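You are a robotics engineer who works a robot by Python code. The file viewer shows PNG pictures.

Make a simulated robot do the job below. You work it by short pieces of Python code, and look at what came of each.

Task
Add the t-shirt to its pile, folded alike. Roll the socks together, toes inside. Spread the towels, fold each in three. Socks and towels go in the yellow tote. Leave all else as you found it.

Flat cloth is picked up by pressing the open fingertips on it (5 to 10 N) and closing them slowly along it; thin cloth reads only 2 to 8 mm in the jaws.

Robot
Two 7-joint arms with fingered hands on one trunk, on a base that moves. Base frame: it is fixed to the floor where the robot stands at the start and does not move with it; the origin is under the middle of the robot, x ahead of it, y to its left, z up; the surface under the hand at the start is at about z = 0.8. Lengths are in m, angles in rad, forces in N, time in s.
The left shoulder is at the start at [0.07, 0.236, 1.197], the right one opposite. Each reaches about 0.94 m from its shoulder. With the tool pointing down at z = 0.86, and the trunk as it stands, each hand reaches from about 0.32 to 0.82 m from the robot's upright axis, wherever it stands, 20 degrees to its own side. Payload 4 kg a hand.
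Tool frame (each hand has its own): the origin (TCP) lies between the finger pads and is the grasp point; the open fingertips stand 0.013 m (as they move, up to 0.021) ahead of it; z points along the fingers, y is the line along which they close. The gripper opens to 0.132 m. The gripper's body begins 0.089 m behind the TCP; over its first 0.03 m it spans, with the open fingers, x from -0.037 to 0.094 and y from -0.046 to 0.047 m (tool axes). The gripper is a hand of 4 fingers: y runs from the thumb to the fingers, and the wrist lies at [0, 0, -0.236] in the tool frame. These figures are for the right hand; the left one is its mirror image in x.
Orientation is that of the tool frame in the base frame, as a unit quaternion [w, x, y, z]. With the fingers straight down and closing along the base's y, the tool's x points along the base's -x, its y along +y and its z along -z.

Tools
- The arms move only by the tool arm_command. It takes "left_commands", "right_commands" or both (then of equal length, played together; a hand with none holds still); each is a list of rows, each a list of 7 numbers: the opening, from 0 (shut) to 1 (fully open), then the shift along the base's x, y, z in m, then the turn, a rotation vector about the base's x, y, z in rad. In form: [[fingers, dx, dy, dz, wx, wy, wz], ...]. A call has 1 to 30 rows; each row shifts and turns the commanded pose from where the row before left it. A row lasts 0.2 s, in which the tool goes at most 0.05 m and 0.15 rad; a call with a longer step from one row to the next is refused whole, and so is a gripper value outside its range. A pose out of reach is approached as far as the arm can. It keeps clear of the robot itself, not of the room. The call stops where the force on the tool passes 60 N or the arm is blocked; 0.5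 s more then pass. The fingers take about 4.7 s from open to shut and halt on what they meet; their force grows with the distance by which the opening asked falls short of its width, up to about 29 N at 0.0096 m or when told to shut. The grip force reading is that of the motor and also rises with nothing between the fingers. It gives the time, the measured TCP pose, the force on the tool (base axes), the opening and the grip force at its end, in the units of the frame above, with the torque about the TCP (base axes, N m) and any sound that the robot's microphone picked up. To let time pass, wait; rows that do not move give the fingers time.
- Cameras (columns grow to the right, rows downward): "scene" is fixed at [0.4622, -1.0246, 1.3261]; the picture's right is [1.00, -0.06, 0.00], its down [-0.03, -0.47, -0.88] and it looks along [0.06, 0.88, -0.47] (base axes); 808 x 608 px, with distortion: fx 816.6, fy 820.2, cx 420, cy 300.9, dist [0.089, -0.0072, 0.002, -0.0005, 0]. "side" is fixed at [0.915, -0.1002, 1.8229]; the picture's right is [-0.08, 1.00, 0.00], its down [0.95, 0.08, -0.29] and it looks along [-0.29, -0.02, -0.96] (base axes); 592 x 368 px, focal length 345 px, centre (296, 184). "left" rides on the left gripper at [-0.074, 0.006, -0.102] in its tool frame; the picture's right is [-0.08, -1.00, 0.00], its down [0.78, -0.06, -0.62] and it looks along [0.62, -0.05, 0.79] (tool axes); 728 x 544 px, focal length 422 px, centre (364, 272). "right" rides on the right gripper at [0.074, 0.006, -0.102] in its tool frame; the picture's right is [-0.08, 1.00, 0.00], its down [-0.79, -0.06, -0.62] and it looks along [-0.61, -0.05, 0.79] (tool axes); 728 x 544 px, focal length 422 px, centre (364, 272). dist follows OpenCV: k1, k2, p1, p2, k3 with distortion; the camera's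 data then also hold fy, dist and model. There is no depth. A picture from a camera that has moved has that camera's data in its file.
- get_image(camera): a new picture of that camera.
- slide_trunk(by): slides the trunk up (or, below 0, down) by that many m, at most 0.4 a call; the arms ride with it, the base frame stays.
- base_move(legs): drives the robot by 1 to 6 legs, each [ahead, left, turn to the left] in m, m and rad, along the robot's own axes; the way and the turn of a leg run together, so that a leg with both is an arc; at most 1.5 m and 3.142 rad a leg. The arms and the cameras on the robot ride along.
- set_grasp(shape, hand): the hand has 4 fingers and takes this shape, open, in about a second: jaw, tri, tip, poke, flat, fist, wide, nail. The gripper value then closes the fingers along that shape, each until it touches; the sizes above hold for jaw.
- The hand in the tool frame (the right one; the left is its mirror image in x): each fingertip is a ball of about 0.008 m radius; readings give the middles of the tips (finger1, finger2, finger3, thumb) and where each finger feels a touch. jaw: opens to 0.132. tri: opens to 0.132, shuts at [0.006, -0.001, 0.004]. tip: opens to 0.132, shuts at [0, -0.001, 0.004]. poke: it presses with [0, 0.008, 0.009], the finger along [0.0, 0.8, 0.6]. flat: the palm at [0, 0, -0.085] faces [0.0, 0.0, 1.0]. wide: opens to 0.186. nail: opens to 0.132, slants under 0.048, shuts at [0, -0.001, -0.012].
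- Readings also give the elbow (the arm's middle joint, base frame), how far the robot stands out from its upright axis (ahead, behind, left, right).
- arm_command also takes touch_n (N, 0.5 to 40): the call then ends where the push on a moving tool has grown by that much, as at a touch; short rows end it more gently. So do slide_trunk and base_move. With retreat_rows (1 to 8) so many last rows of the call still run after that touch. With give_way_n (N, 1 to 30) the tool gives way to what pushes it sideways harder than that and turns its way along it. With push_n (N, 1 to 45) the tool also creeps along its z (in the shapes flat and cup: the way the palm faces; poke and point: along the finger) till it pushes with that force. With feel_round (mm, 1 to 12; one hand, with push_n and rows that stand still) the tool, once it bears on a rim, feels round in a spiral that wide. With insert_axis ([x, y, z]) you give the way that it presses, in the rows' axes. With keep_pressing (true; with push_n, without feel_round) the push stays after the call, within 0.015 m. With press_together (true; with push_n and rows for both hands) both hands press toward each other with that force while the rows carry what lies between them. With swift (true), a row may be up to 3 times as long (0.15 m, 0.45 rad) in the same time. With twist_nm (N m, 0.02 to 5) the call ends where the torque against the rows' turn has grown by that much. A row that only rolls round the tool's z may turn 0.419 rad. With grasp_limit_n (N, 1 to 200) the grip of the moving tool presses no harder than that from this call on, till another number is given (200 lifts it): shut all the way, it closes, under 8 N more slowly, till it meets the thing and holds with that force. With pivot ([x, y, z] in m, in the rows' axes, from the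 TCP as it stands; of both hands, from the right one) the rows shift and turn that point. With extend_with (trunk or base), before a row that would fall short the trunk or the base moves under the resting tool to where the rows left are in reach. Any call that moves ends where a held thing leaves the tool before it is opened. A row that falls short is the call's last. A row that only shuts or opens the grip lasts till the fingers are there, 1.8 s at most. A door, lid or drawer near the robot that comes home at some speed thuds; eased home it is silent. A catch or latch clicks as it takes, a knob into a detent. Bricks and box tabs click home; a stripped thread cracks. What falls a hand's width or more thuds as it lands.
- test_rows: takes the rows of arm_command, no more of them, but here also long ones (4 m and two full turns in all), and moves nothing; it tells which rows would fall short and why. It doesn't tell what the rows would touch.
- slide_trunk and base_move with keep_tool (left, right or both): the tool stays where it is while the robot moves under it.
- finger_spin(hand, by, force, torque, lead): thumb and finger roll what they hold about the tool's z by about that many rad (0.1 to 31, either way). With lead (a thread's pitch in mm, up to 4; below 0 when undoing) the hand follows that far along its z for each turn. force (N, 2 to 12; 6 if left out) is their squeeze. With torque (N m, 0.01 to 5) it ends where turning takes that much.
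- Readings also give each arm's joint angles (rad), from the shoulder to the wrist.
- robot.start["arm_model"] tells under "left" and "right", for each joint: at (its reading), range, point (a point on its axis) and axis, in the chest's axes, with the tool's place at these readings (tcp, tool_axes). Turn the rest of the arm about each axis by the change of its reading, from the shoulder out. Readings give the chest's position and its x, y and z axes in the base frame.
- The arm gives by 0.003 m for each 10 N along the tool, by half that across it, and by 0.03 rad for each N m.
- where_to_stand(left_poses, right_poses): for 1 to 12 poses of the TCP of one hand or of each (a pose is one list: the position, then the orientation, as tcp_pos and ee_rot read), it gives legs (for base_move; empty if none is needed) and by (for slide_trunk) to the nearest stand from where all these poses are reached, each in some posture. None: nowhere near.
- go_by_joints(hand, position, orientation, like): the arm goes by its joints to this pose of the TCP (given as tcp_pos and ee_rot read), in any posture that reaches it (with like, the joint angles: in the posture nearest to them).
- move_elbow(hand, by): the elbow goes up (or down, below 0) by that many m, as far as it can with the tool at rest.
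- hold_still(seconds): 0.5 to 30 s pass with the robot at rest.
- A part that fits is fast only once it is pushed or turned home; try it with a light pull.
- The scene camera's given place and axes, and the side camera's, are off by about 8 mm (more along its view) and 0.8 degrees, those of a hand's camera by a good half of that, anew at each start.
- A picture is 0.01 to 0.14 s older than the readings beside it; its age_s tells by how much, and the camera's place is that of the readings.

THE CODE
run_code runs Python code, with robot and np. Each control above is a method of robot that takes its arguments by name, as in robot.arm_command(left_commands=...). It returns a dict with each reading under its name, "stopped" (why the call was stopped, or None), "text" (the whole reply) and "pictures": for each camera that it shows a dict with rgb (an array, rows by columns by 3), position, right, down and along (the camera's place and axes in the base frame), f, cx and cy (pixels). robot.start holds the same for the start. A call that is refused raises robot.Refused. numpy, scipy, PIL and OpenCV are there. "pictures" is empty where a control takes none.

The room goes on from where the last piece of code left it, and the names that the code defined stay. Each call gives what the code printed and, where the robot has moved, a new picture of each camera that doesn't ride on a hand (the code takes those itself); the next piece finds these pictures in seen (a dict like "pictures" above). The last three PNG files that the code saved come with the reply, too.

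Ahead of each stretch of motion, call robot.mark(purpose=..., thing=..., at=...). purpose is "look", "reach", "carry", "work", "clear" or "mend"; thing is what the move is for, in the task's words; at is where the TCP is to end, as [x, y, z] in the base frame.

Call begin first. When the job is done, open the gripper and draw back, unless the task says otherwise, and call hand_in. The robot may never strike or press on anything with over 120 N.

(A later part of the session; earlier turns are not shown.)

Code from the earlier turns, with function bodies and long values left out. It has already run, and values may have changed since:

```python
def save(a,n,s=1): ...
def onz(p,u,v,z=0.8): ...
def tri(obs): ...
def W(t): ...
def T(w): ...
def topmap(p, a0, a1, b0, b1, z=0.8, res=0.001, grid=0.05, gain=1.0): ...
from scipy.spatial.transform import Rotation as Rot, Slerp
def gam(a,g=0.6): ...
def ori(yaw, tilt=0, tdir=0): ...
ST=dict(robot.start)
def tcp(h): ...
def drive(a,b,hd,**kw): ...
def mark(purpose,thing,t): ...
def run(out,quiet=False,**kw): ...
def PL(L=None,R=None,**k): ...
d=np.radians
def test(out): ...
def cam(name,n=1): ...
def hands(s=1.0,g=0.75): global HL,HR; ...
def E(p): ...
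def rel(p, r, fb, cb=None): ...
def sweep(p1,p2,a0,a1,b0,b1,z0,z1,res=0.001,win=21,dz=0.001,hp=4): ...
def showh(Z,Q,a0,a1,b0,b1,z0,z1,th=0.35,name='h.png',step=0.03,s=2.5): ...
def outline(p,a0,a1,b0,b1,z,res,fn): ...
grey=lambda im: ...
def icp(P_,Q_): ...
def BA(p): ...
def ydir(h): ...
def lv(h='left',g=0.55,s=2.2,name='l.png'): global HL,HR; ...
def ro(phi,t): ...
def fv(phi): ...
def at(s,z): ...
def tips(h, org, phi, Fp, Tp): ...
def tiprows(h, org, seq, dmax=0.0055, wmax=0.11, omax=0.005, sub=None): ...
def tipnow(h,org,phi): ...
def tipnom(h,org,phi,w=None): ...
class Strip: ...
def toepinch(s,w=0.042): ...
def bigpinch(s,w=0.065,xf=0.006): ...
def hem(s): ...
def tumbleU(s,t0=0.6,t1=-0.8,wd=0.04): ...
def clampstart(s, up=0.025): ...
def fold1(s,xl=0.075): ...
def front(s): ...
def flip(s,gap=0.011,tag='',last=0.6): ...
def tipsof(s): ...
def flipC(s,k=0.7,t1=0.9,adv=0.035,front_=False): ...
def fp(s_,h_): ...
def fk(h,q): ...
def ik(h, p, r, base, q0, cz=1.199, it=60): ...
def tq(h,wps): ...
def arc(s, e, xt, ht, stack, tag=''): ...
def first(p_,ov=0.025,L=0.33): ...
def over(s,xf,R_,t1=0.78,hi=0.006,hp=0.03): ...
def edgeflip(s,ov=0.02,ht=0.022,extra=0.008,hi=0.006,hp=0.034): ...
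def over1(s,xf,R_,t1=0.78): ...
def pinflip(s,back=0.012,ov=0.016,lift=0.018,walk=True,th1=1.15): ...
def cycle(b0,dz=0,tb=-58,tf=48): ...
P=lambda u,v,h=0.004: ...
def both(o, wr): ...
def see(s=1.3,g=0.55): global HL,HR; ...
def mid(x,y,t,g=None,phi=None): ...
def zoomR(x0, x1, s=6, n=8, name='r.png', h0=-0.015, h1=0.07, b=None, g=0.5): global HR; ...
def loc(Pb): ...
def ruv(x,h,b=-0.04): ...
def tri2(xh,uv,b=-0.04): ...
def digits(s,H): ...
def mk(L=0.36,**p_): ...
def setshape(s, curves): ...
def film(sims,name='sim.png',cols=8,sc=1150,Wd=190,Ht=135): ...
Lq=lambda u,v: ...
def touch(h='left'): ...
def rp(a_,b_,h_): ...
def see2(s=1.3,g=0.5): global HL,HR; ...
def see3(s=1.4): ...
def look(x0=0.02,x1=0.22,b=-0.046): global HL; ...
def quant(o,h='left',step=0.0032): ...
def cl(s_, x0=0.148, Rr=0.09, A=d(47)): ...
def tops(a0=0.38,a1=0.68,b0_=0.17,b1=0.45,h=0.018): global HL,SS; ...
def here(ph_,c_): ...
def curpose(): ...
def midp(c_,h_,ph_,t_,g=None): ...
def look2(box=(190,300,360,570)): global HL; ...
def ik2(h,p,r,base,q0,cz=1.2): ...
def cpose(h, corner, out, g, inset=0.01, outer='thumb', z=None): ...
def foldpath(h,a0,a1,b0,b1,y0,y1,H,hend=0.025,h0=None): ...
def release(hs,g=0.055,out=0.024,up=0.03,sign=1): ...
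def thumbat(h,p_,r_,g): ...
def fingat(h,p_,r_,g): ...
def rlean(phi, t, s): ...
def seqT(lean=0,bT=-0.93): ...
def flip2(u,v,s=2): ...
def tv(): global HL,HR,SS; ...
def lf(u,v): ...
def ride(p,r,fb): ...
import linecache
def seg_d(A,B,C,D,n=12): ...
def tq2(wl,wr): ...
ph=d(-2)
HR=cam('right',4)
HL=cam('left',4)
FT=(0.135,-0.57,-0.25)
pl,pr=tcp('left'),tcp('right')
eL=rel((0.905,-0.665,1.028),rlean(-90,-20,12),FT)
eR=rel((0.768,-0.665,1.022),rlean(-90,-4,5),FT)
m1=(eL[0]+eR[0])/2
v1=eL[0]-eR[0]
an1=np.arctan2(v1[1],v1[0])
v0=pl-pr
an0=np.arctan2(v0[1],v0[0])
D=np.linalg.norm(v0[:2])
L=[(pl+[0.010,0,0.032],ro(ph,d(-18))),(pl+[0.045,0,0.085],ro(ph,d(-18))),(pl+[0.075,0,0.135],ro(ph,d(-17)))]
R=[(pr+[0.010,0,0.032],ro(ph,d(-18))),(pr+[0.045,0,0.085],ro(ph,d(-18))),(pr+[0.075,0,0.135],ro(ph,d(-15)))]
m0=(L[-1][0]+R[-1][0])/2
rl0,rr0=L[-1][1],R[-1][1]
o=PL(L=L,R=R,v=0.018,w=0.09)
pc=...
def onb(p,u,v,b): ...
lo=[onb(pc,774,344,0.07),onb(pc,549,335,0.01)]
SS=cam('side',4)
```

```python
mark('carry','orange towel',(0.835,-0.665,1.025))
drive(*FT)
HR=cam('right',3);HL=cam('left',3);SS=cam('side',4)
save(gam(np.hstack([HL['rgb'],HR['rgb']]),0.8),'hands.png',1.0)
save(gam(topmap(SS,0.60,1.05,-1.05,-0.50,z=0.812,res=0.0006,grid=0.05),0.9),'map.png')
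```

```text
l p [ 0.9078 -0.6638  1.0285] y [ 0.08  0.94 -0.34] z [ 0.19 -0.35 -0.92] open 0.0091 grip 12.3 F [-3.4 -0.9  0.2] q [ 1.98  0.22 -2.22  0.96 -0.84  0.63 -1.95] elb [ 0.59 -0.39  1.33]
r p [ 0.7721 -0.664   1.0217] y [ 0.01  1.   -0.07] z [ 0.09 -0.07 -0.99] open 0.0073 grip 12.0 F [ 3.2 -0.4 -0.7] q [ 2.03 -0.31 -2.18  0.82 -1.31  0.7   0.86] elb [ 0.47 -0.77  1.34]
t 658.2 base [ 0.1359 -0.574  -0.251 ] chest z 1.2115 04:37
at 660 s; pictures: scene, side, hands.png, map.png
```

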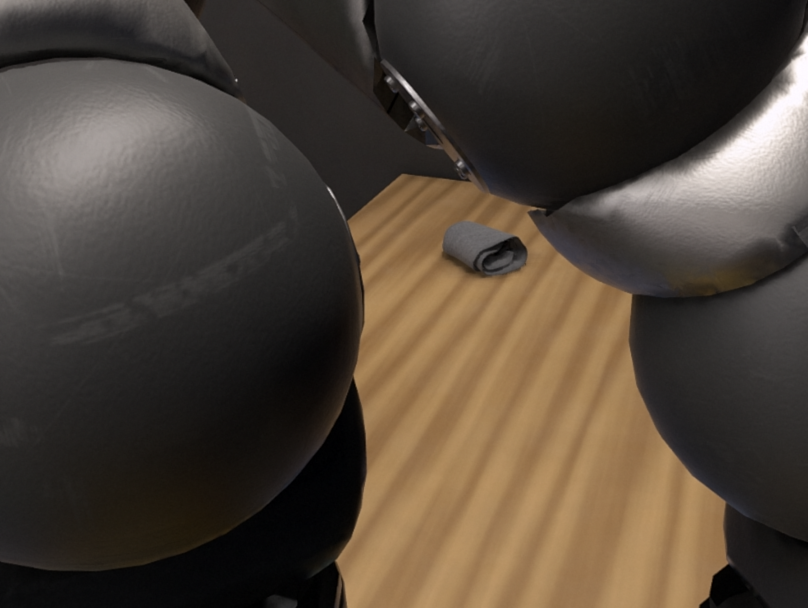

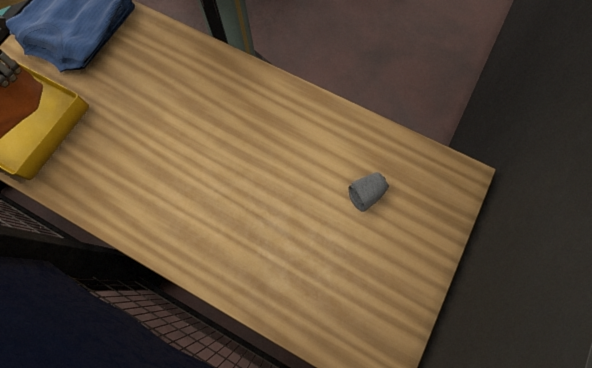

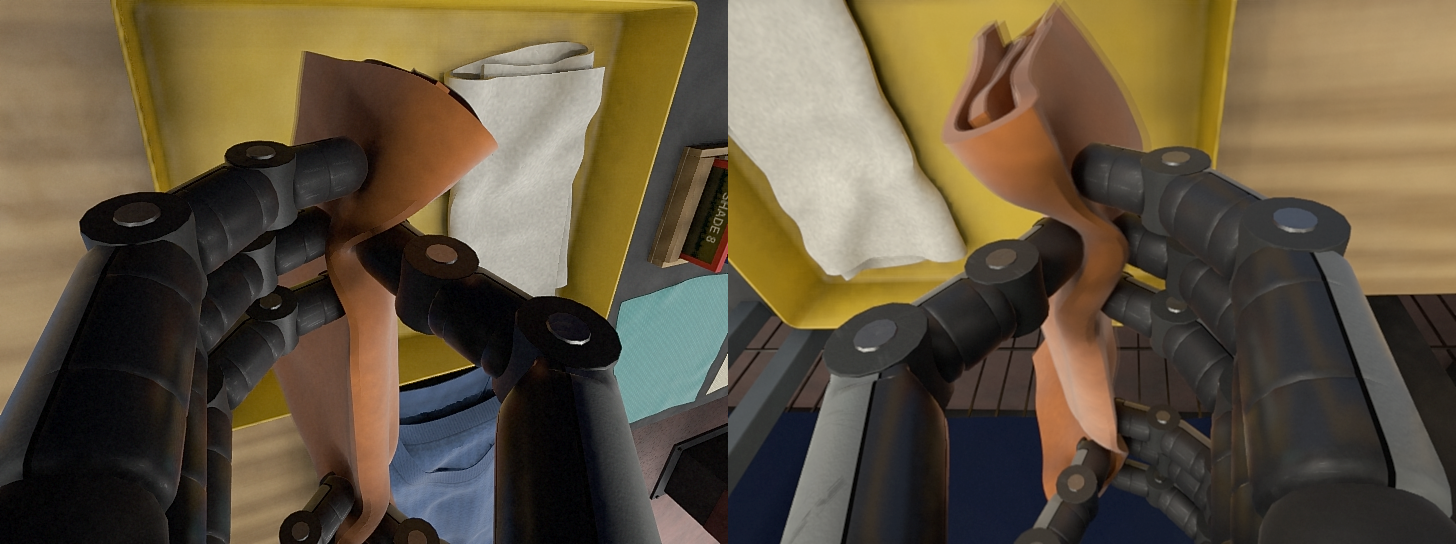

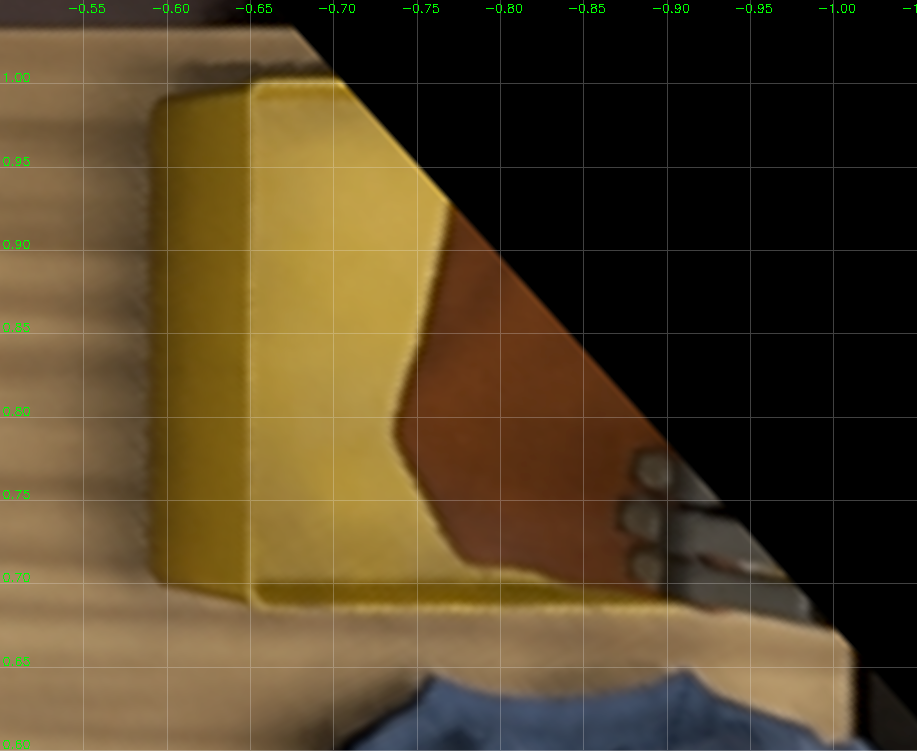

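```python
HR=cam('right',2);HL=cam('left',2)
save(np.hstack([gam(topmap(HL,0.66,1.03,-1.02,-0.56,z=0.808,res=0.0006,grid=0.02),0.8),gam(topmap(HR,0.66,1.03,-1.02,-0.56,z=0.808,res=0.0006,grid=0.02),0.8)]),'map.png')
save(np.hstack([gam(topmap(HL,0.66,1.03,-1.02,-0.56,z=0.868,res=0.0006,grid=0.02),0.8),gam(topmap(HR,0.66,1.03,-1.02,-0.56,z=0.868,res=0.0006,grid=0.02),0.8)]),'m2.png')
```

```text
at 660 s; pictures: map.png, m2.png
```

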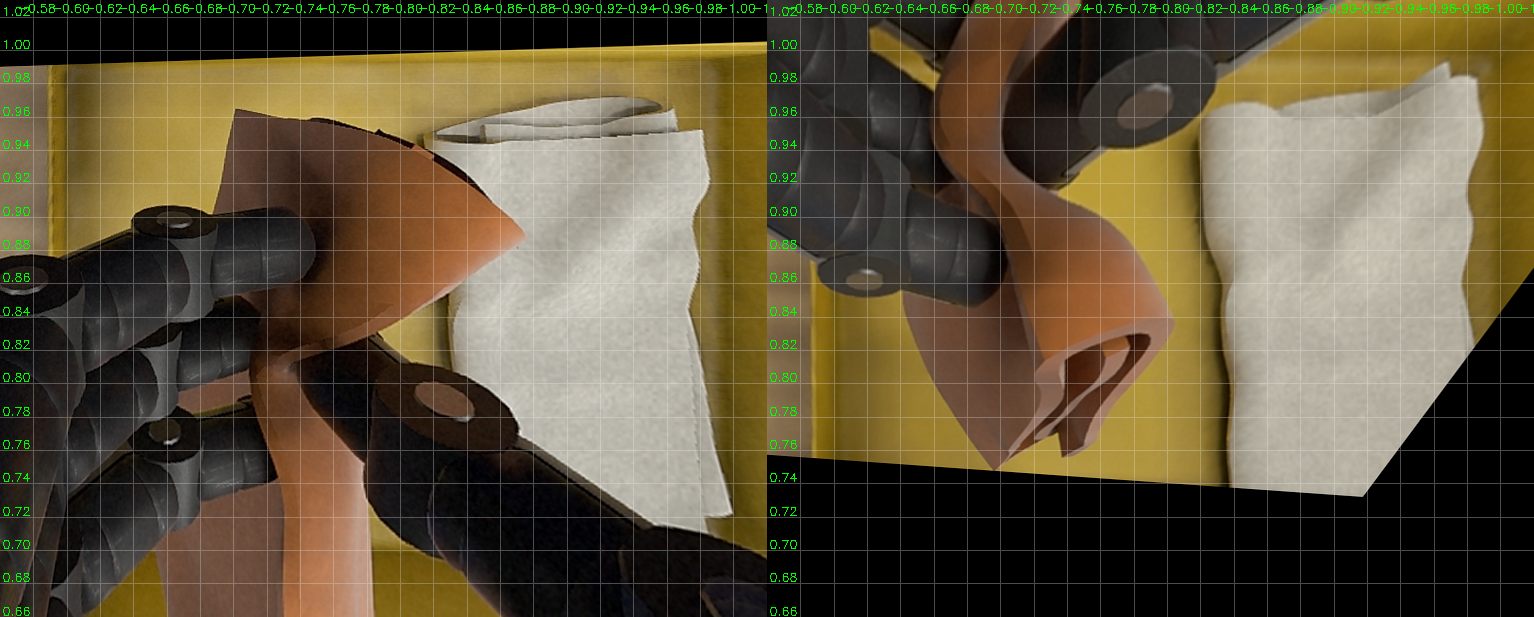

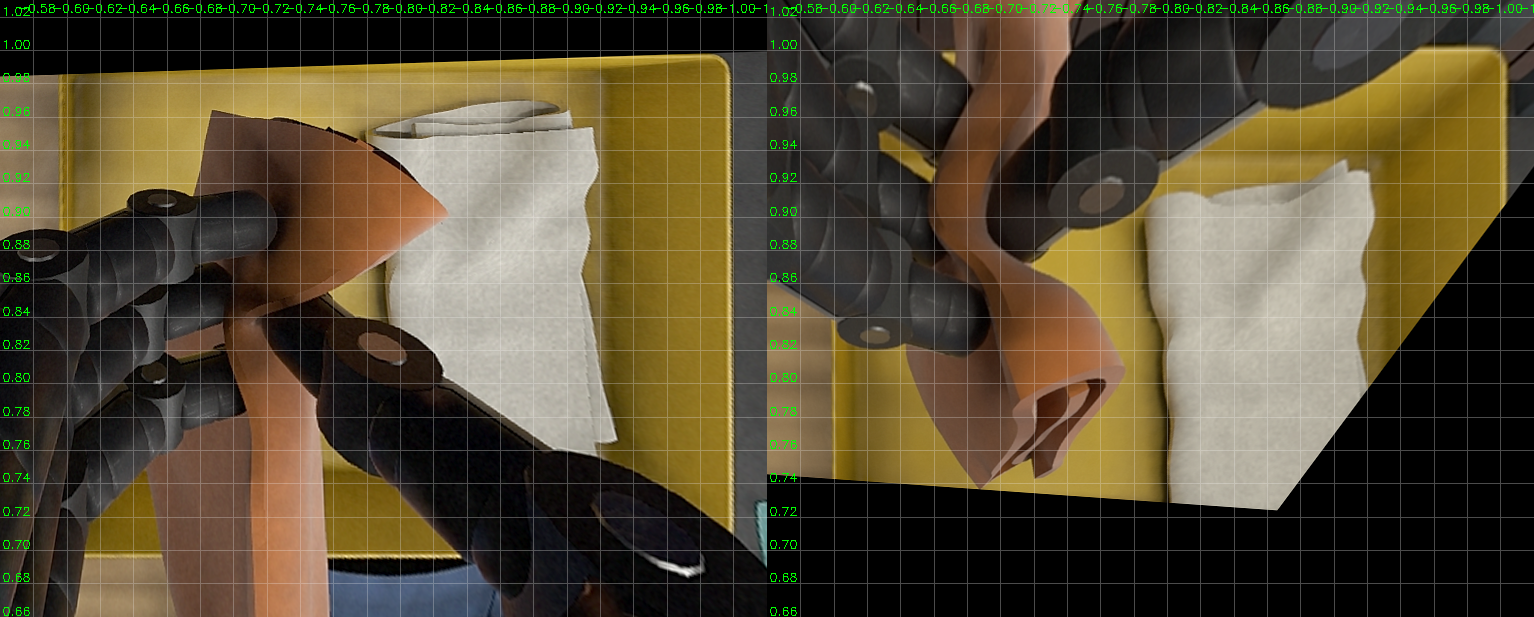

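```python
prof=[(-0.735,0.992,-25,13,-8),(-0.788,0.958,-29,14,-12),(-0.800,0.936,-29,14,-12)]
prof2=[(-0.772,0.900,-27,13,-12),(-0.732,0.856,-24,12,-10),(-0.700,0.825,-20,12,-7)]
def mk(pf): return [((0.906,b,z+0.008),rlean(-90,tl,sl)) for b,z,tl,sl,tr in pf],[((0.772,b,z),rlean(-90,tr,5)) for b,z,tl,sl,tr in pf]
L1,R1=mk(prof);L2,R2=mk(prof2)
o1=PL(L=L1,R=R1,v=0.014,w=0.08);o2=PL(L=L2,R=R2,v=0.012,w=0.08,start={'left':L1[-1],'right':R1[-1]})
o={h:o1[h]+o2[h] for h in o1}
mark('carry','orange towel',R2[-1][0])
if test(o):
    r=run(o)
    HR=cam('right',2);HL=cam('left',2);SS=cam('side',4)
    save(gam(np.hstack([HL['rgb'],HR['rgb']]),0.8),'hands.png',1.0)
    save(gam(SS['rgb'][0:200,0:150],0.8),'d.png',5)
```

```text
27 rows: every row is in reach
l p [ 0.9047 -0.7015  0.834 ] y [ 0.07  0.94 -0.33] z [ 0.19 -0.34 -0.92] open 0.0075 grip 12.2 F [-0.9 -0.9  0.5] q [ 1.54  0.12 -1.95  0.68 -0.87  0.32 -2.2 ] elb [ 0.6  -0.44  1.19]
r p [ 0.7706 -0.7018  0.825 ] y [ 0.01  0.99 -0.12] z [ 0.08 -0.12 -0.99] open 0.0073 grip 12.3 F [ 1.2 -0.7  0.2] q [ 1.66 -0.27 -2.22  0.8  -1.16  0.37  0.9 ] elb [ 0.49 -0.79  1.22]
t 667.3 base [ 0.1359 -0.5743 -0.251 ] chest z 1.2117 04:38
at 667 s; pictures: scene, side, hands.png, d.png
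```

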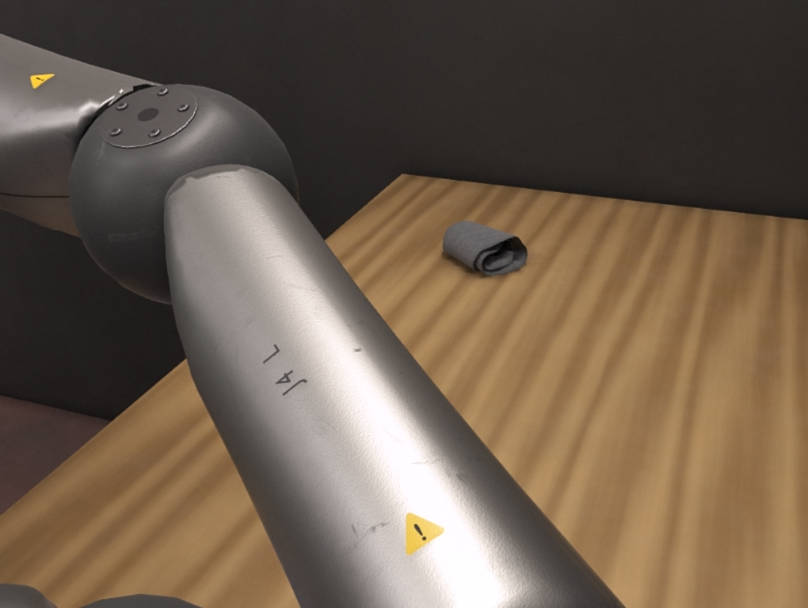

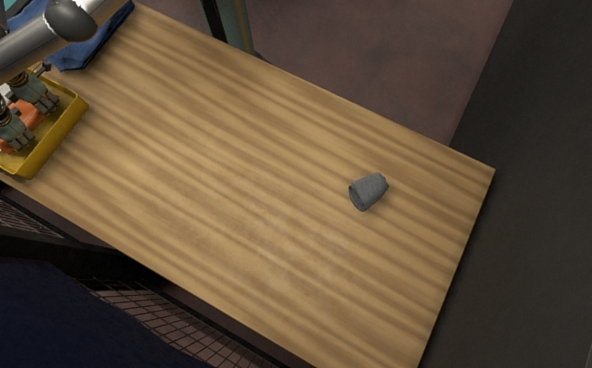

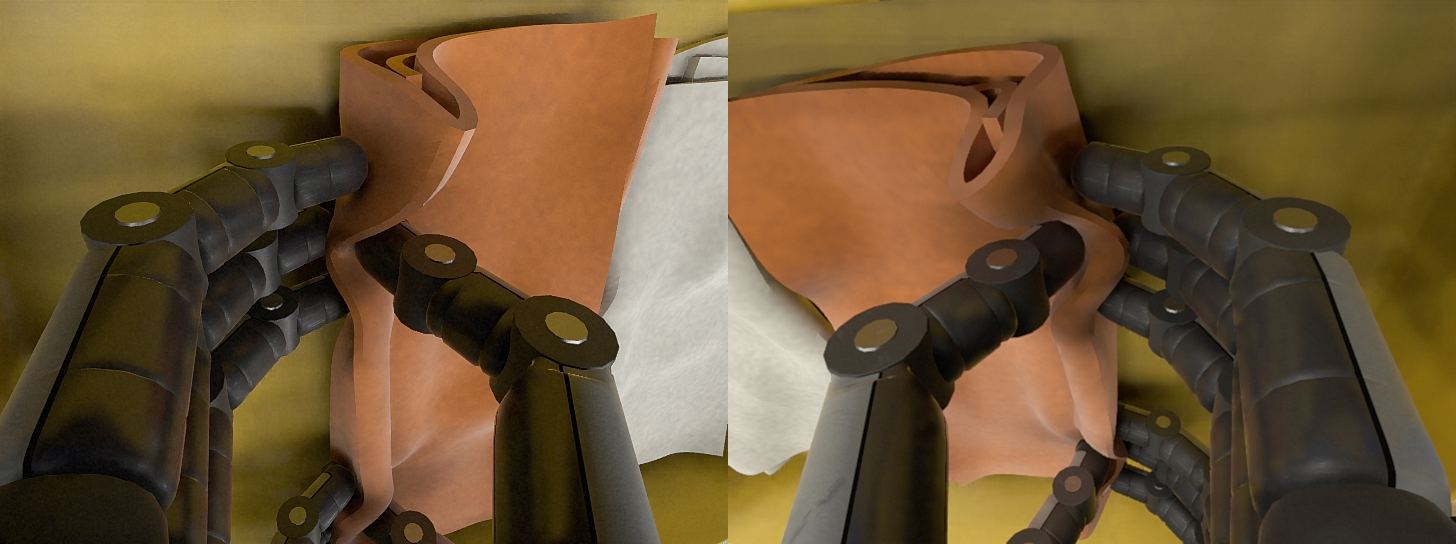

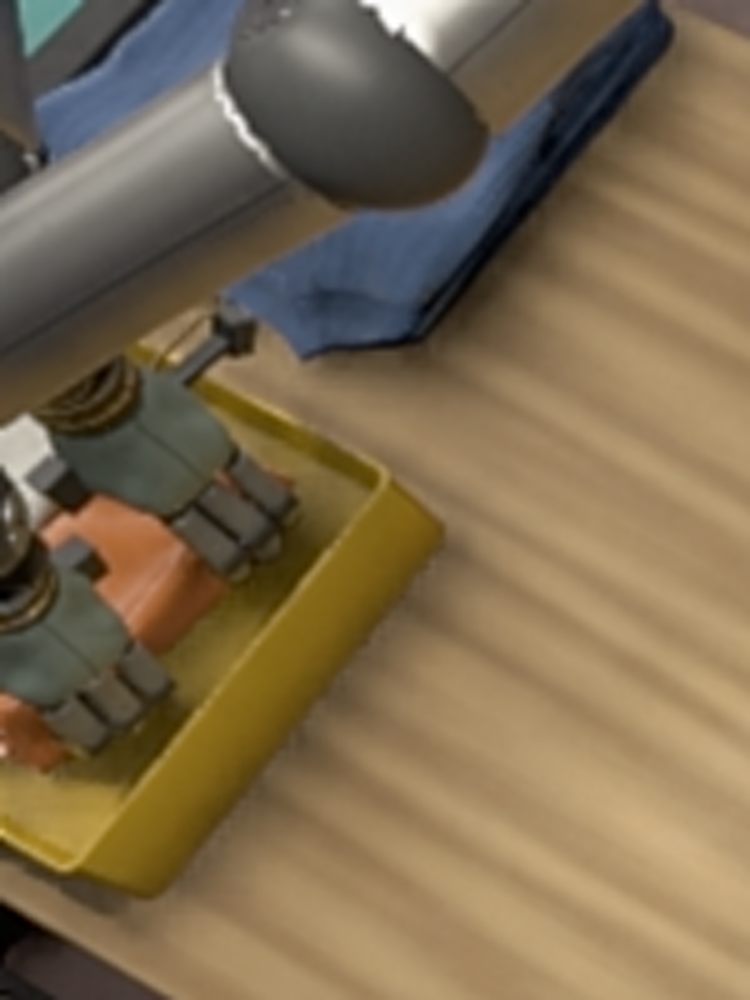

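```python
prof=[(-0.696,0.825,-18,-5,0.018),(-0.689,0.8255,-14,-1,0.029),(-0.681,0.828,-10,3,0.040),(-0.679,0.842,-9,4,0.044),(-0.679,0.89,-12,2,0.05)]
L=[((0.904,b,z+0.008),rlean(-90,tl,13),g) for b,z,tl,tr,g in prof];R=[((0.771,b,z),rlean(-90,tr,5),g) for b,z,tl,tr,g in prof]
o1=PL(L=L[:4],R=R[:4],v=0.005,w=0.04);o2=PL(L=L[4:],R=R[4:],v=0.016,start={'left':L[3],'right':R[3]})
o={h:o1[h]+o2[h] for h in o1};print([round(r_[0]*0.132,3) for r_ in o['left']])
mark('clear','orange towel',R[-1][0])
if test(o):
    r=run(o)
    HR=cam('right',2);HL=cam('left',2);SS=cam('side',4)
    save(gam(np.hstack([HL['rgb'],HR['rgb']]),0.8),'hands.png',1.0)
    save(gam(SS['rgb'][0:200,0:150],0.8),'d.png',5)
```

```text
[0.018, 0.018, 0.029, 0.029, 0.04, 0.044, 0.044, 0.044, 0.044, 0.05, 0.05, 0.05, 0.05, 0.05]
14 rows: every row is in reach
l p [ 0.9044 -0.679   0.8978] y [ 0.04  0.98 -0.2 ] z [ 0.22 -0.2  -0.96] open 0.0497 grip 0.1 F [-0.2 -1.   0.3] q [ 1.64  0.1  -1.87  0.68 -1.13  0.23 -2.24] elb [ 0.6  -0.45  1.23]
r p [ 0.7711 -0.6796  0.8908] y [-0.01  1.    0.04] z [ 0.09  0.04 -1.  ] open 0.0478 grip 0.0 F [ 0.2 -0.2 -0.4] q [ 1.77 -0.13 -2.05  0.96 -1.16  0.4   0.9 ] elb [ 0.49 -0.83  1.26]
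t 670.5 base [ 0.136  -0.5743 -0.251 ] chest z 1.2113 04:39
at 670 s; pictures: scene, side, hands.png, d.png
```

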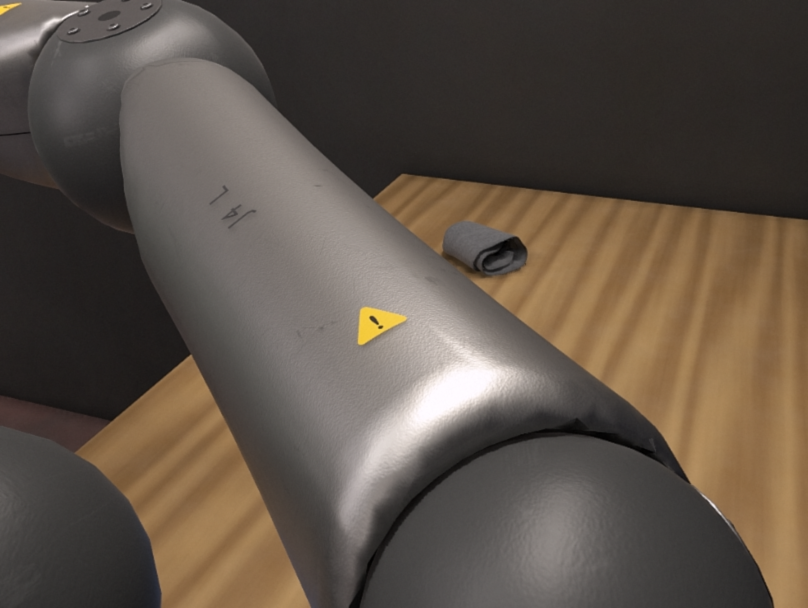

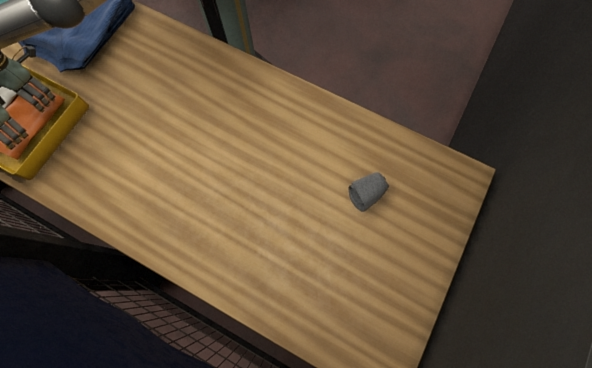

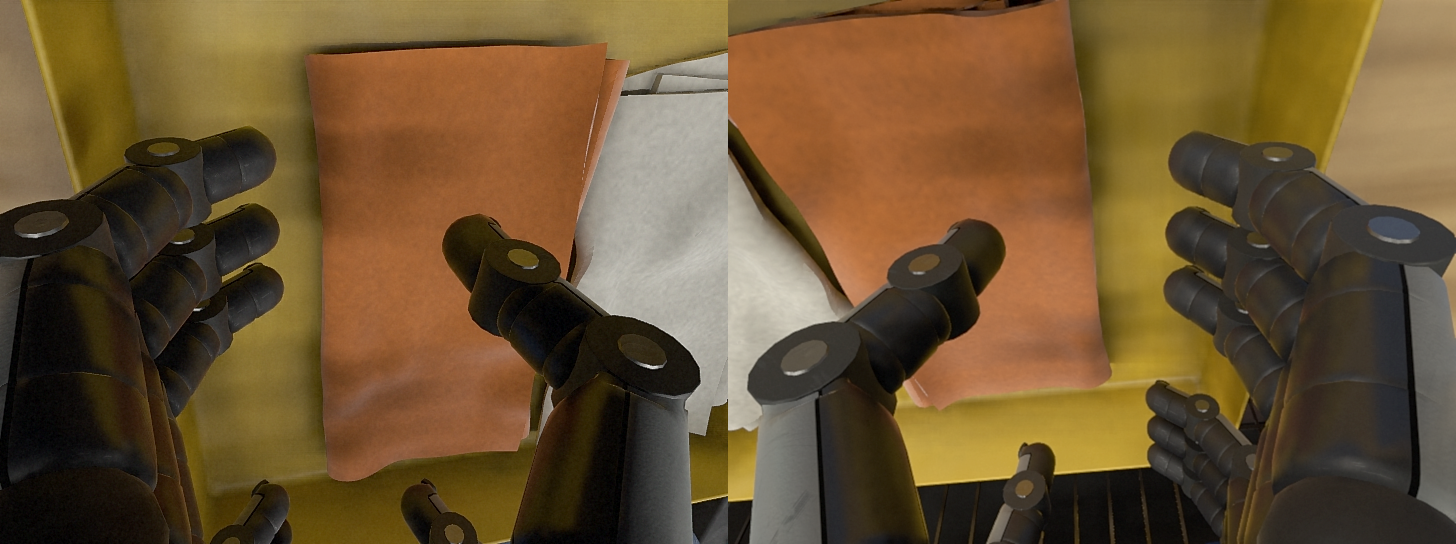

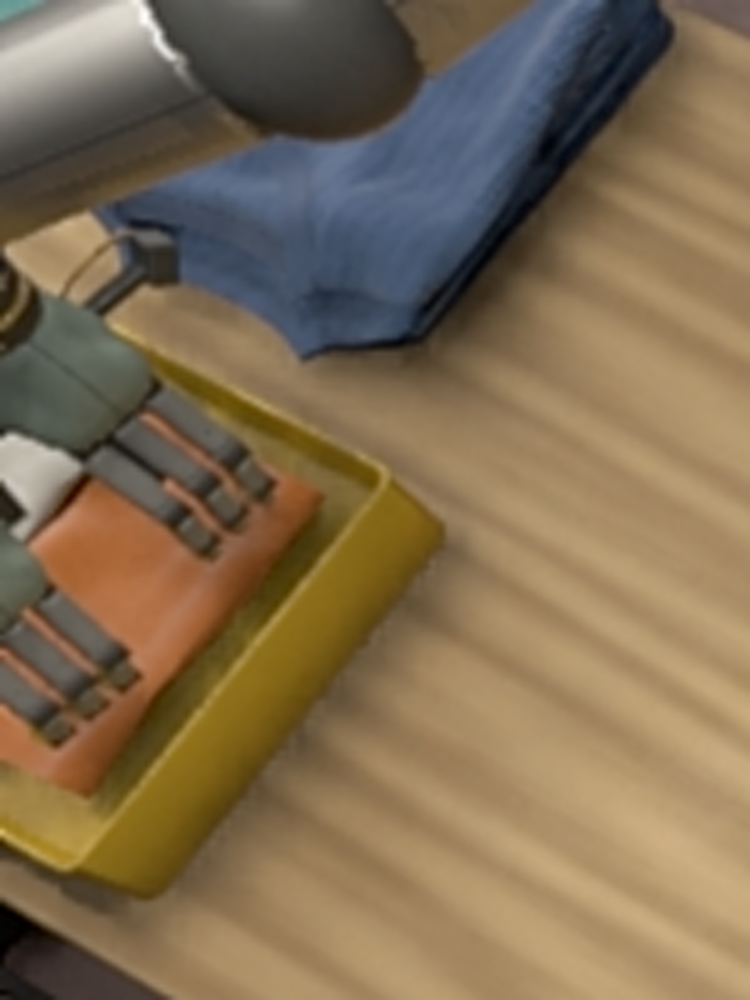

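```python
save(np.hstack([gam(topmap(HL,0.66,1.03,-0.92,-0.56,z=0.816,res=0.0006,grid=0.02),0.8),gam(topmap(HR,0.66,1.03,-0.92,-0.56,z=0.816,res=0.0006,grid=0.02),0.8)]),'map.png')
pc=cam('scene',8);SS=cam('side',8)
save(gam(pc['rgb'][200:295,420:550],0.55),'sc.png',8)
save(gam(topmap(SS,0.43,0.65,0.22,0.44,z=0.825,res=0.0003,grid=0.02),0.7),'m2.png')
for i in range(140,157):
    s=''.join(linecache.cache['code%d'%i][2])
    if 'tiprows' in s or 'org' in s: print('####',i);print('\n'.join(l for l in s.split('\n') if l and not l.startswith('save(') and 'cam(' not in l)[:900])
```

```text
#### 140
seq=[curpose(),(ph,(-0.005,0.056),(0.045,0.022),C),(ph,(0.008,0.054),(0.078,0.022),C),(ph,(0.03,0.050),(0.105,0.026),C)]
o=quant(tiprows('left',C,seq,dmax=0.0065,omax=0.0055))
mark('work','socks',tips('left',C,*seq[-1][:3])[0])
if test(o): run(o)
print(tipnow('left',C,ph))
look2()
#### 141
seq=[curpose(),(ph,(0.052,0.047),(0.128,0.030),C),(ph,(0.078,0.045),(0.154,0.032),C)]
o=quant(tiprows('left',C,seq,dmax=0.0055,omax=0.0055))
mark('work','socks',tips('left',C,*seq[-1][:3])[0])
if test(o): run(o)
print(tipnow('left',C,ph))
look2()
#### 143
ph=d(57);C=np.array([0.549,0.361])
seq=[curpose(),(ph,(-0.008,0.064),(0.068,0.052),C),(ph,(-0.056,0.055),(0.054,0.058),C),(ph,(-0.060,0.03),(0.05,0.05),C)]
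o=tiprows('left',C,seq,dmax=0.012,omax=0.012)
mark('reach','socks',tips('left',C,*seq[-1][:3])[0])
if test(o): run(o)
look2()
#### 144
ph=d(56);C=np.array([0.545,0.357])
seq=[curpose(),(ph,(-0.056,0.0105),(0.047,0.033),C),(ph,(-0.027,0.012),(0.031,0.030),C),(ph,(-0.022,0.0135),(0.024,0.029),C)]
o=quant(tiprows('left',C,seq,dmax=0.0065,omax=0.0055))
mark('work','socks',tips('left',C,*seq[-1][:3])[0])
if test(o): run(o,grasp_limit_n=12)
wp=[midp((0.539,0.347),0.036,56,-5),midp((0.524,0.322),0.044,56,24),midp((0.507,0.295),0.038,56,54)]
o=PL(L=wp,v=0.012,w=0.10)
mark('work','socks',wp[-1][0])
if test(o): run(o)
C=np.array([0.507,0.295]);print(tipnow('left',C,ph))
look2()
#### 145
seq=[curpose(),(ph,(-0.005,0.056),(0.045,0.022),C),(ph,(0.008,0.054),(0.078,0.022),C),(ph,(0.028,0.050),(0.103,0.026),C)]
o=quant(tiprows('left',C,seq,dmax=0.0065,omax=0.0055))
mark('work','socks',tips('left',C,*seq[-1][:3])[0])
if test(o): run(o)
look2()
at 670 s; pictures: map.png, sc.png, m2.png
```

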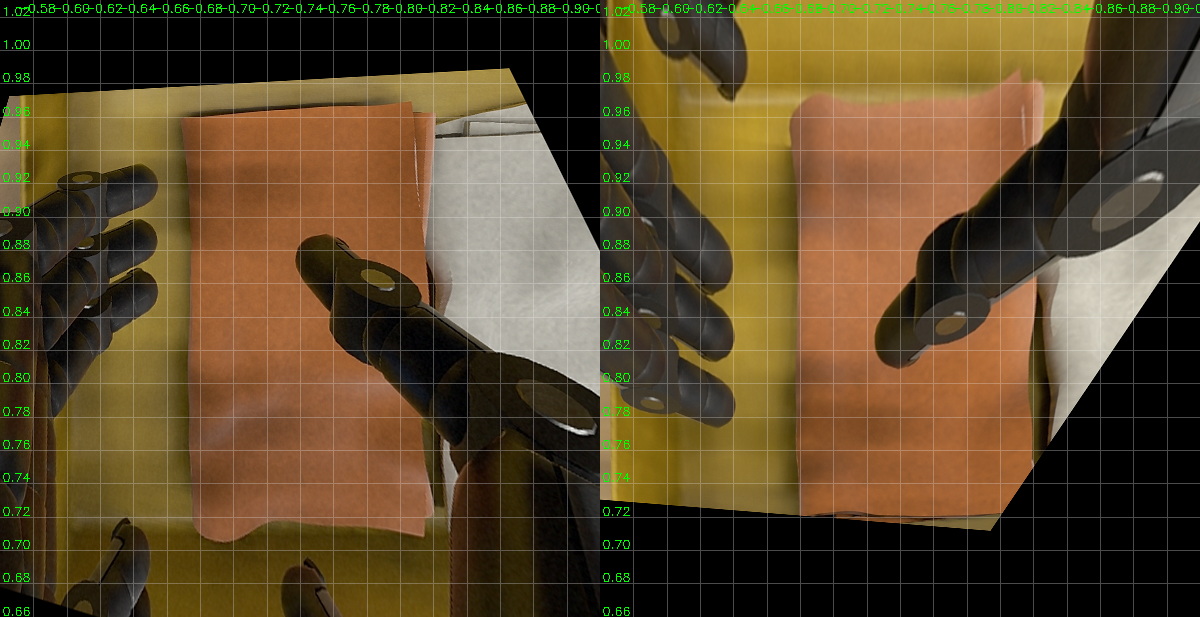

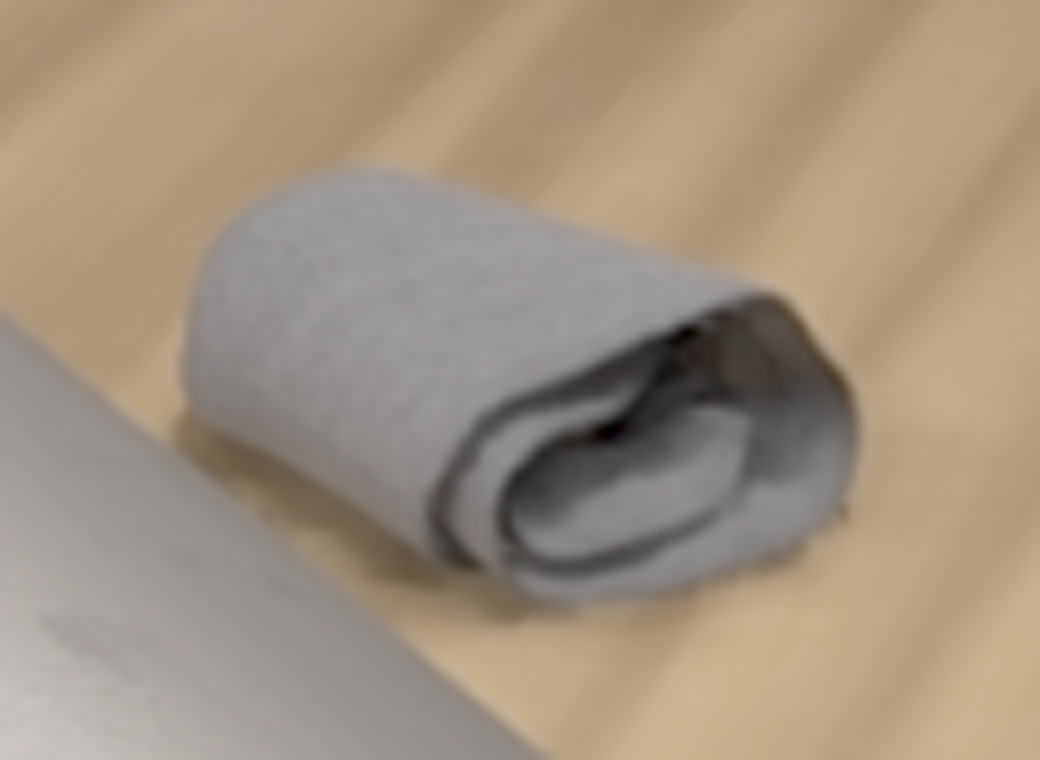

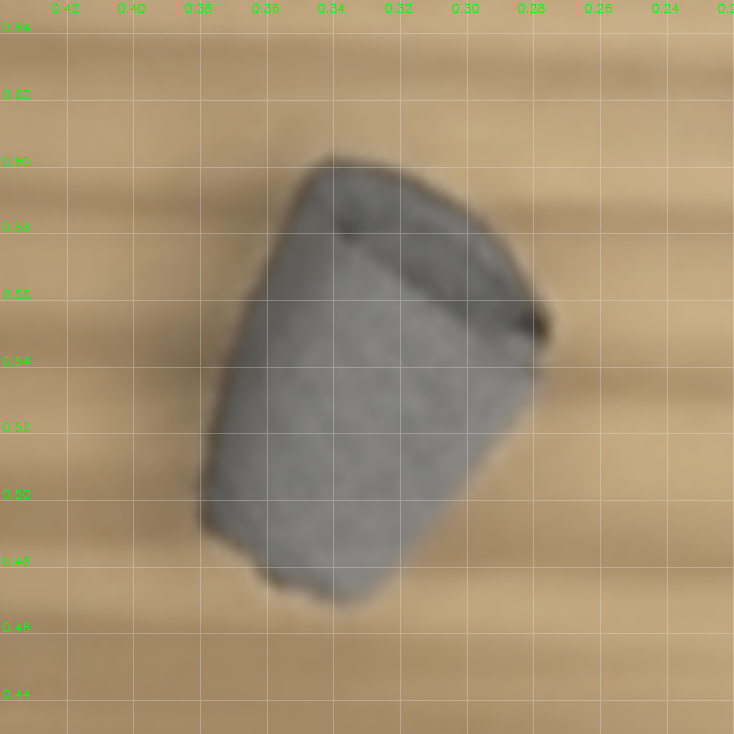

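```python
phs=d(58);Cs=np.array([0.532,0.330])
def place(C_,phi,F,T_,lean,dz):
    p_,r_,w_=tips('left',C_,phi,F,T_)
    Rl=Rot.from_rotvec(W(np.array([0,-1.,0]))*d(lean))
    return p_+[0,0,dz],Rl*r_,w_
for fb in [(0.136,-0.49,-0.25),(0.136,-0.47,-0.28),(0.14,-0.46,-0.33),(0.136,-0.51,-0.2)]:
    q=ST['left_joint angles'];s_=''
    for P_ in [tips('left',Cs,phs,(-0.056,0.06),(0.05,0.08)),tips('left',Cs,phs,(-0.056,0.0105),(0.047,0.033)),tips('left',Cs,phs,(-0.022,0.0135),(0.024,0.029)),place((0.80,-0.745),d(-90),(-0.022,0.0135),(0.024,0.029),3,0.10),place((0.80,-0.745),d(-90),(-0.022,0.0135),(0.024,0.029),3,0.019),place((0.80,-0.745),d(-90),(-0.052,0.0135),(0.047,0.04),3,0.019)]:
        q,e,el,mg=ik2('left',P_[0],P_[1],fb,q,1.211);s_+=' | %.3f q4 %.2f q2 %.2f'%(e,q[3],q[1])
    print(fb,s_)
```

```text
(0.136, -0.49, -0.25)  | 0.000 q4 0.83 q2 1.76 | 0.000 q4 0.94 q2 1.77 | 0.000 q4 1.12 q2 1.86 | 0.000 q4 0.68 q2 -0.17 | 0.000 q4 0.53 q2 -0.22 | 0.000 q4 0.49 q2 -0.28
(0.136, -0.47, -0.28)  | 0.000 q4 1.00 q2 1.86 | 0.000 q4 1.07 q2 1.86 | 0.000 q4 1.22 q2 1.93 | 0.000 q4 0.64 q2 -0.19 | 0.000 q4 0.50 q2 -0.24 | 0.001 q4 0.46 q2 -0.30
(0.14, -0.46, -0.33)  | 0.000 q4 1.07 q2 1.96 | 0.000 q4 1.13 q2 1.95 | 0.000 q4 1.27 q2 2.02 | 0.000 q4 0.71 q2 -0.11 | 0.000 q4 0.56 q2 -0.15 | 0.000 q4 0.48 q2 -0.23
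(0.136, -0.51, -0.2)  | 0.000 q4 0.58 q2 1.60 | 0.000 q4 0.76 q2 1.64 | 0.000 q4 0.98 q2 1.75 | 0.000 q4 0.67 q2 -0.19 | 0.000 q4 0.54 q2 -0.24 | 0.001 q4 0.50 q2 -0.30
at 670 s; pictures: none, as the robot has not moved
```

```python
FS=(0.14,-0.475,-0.29)
PA=tips('left',Cs,phs,(-0.056,0.068),(0.05,0.088));print(PA[2])
eL=rel(PA[0],PA[1],FS);eR=rel((0.57,-0.83,1.0),ori(d(105),d(5),0),FS);print(eL[0],eR[0])
L=[((0.875,-0.60,0.935),ori(d(100),d(14),d(-20)),0.06),((0.80,-0.27,0.95),ori(d(155),d(12),d(15)),PA[2]),((0.66,0.06,0.925),ori(d(210),d(11),d(45)),PA[2]),eL+(PA[2],)]
R=[((0.755,-0.70,0.93),None,0.07),((0.66,-0.81,0.975),ori(d(98),d(5),0),0.132),((0.59,-0.885,0.995),ori(d(104),d(5),0),0.132),eR+(0.132,)]
o=PL(L=L,R=R,v=0.04,w=0.13)
mark('reach','socks',PA[0])
if test(o):
    r=run(o,quiet=True)
    if not r.get('stopped'): drive(*FS)
    HL=cam('left',4);pc=cam('scene',6)
    save(gam(HL['rgb'],0.55),'l.png',1.6);save(gam(pc['rgb'][150:320,380:600],0.6),'sc.png',5)
    save(gam(topmap(HL,0.43,0.65,0.22,0.44,z=0.823,res=0.0003,grid=0.02),0.6),'m2.png')
```

```text
0.08987029248129441
[0.4939 0.2411 0.8857] [ 0.5795 -0.9123  1.    ]
27 rows: left hand would fall short: row 17, 18, 19, 20, 21, 22, 23, 24, 25, 26, 27 (row 17: joint 3, 5 at its end (1 is at the shoulder); short by 0.011 m and 0.035 rad; another posture of the arm reaches the last pose; with extend_with the robot looks for a place from which the rows are in reach)
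at 670 s; pictures: scene, side
```

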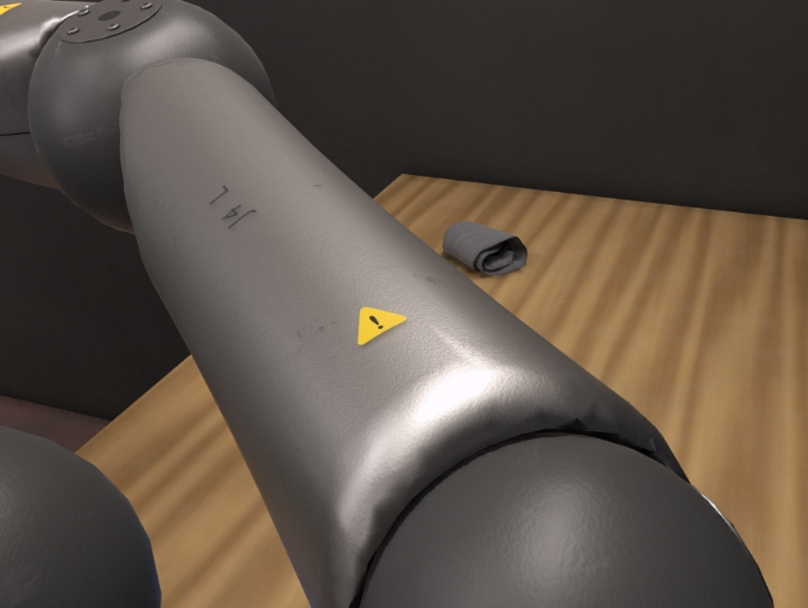

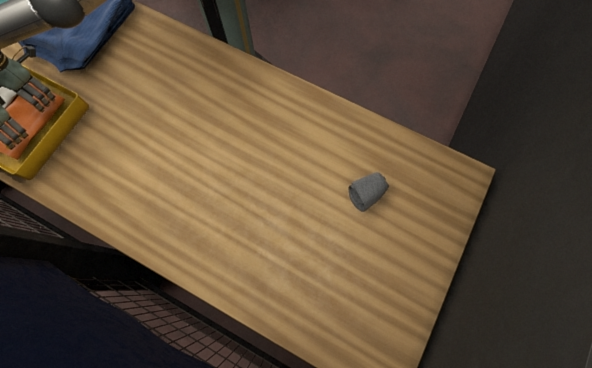

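```python
gp=[tips('left',Cs,phs,(-0.056,0.0105),(0.047,0.033)),tips('left',Cs,phs,(-0.022,0.0135),(0.024,0.029))]
def paths(FS):
    eL=rel(PA[0],PA[1],FS);eR=rel((0.50,-0.62,1.0),ori(d(125),d(5),0),FS)
    p0=tcp('left');m=(np.array([0.875,-0.60,0.94])+eL[0])/2+[0.02,0.02,0.035]
    L=[((0.885,-0.62,0.935),ori(d(98),d(14),d(-20)),0.06),(m,Slerp([0,1],Rot.concatenate([ori(d(98),d(14),d(-20)),eL[1]]))(0.5),PA[2]),eL+(PA[2],)]
    R=[((0.76,-0.69,0.925),None,0.07),((0.65,-0.79,0.98),ori(d(100),d(5),0),0.132),eR+(0.132,)]
    return L,R
for FS in [(0.12,-0.42,0.0),(0.11,-0.36,0.0),(0.11,-0.40,0.15),(0.11,-0.33,0.15)]:
    L,R=paths(FS);print(FS,np.round(L[-1][0],3),np.round(R[-1][0],3))
    L2=L+[rel(g_[0],g_[1],FS)+(g_[2],) for g_ in gp];R2=R+[R[-1]]*2
    test(PL(L=L2,R=R2,v=0.04))
```

```text
(0.12, -0.42, 0.0) [0.718 0.047 0.886] [ 0.454 -0.862  1.   ]
24 rows: every row is in reach
(0.11, -0.36, 0.0) [ 0.713 -0.014  0.886] [ 0.449 -0.923  1.   ]
22 rows: every row is in reach
(0.11, -0.4, 0.15) [ 0.805 -0.07   0.886] [ 0.409 -0.929  1.   ]
21 rows: right hand would fall short: row 18 (row 18: joint 4, 5 at its end (1 is at the shoulder); short by 0.013 m and 0.0 rad; the last pose is in reach with the trunk moved by -0.1 m; with extend_with the robot looks for a place from which the rows are in reach)
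(0.11, -0.33, 0.15) [ 0.778 -0.134  0.886] [ 0.382 -0.994  1.   ]
24 rows: every row is in reach
at 670 s; pictures: scene, side
```

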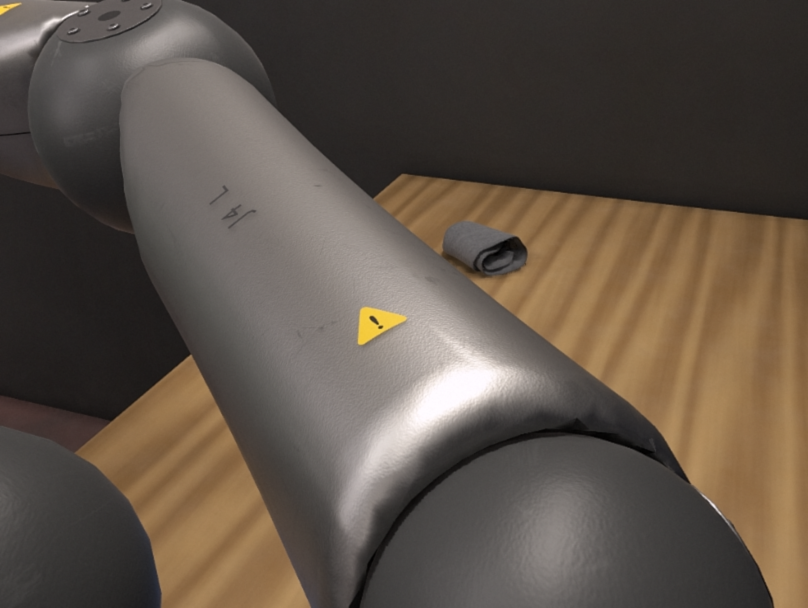

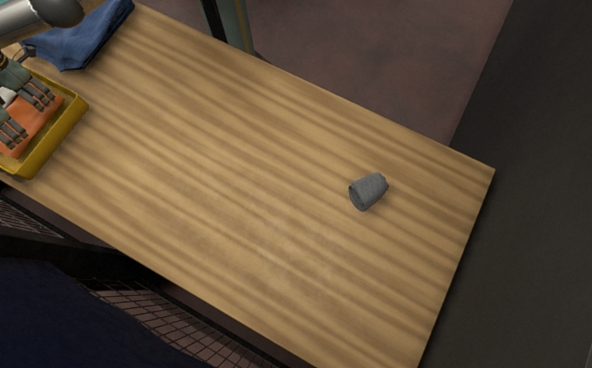

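```python
FS=(0.115,-0.38,0.0)
L,R=paths(FS);R[-1]=((0.56,-0.83,1.0),ori(d(105),d(5),0),0.132)
o=PL(L=L,R=R,v=0.04,w=0.13)
mark('reach','socks',PA[0])
if test(o):
    r=run(o,quiet=True)
    if not r.get('stopped'): drive(*FS)
    HL=cam('left',4);pc=cam('scene',6)
    save(gam(HL['rgb'],0.55),'l.png',1.6);save(gam(pc['rgb'][150:320,380:600],0.6),'sc.png',5)
    save(gam(topmap(HL,0.43,0.65,0.22,0.44,z=0.823,res=0.0003,grid=0.02),0.6),'m2.png')
```

```text
20 rows: every row is in reach
l p [0.5304 0.3278 0.8834] y [-0.52 -0.83 -0.19] z [ 0.1   0.16 -0.98] open 0.0871 grip 0.1 F [ 0.1 -0.2  0.1] q [ 1.89  1.55 -1.95  1.37 -1.39 -0.12 -0.75] elb [0.23 0.2  1.21]
r p [ 0.5897 -0.5201  1.0004] y [-0.49  0.87 -0.02] z [ 0.08  0.02 -1.  ] open 0.1321 grip 0.0 F [ 0.2  0.2 -0.6] q [ 2.17  0.6  -1.98  2.09 -1.24  0.31  0.95] elb [ 0.44 -0.79  1.37]
t 677.6 base [ 0.1183 -0.3798 -0.003 ] chest z 1.2115 04:42
at 678 s; pictures: scene, side, l.png, sc.png, m2.png
```

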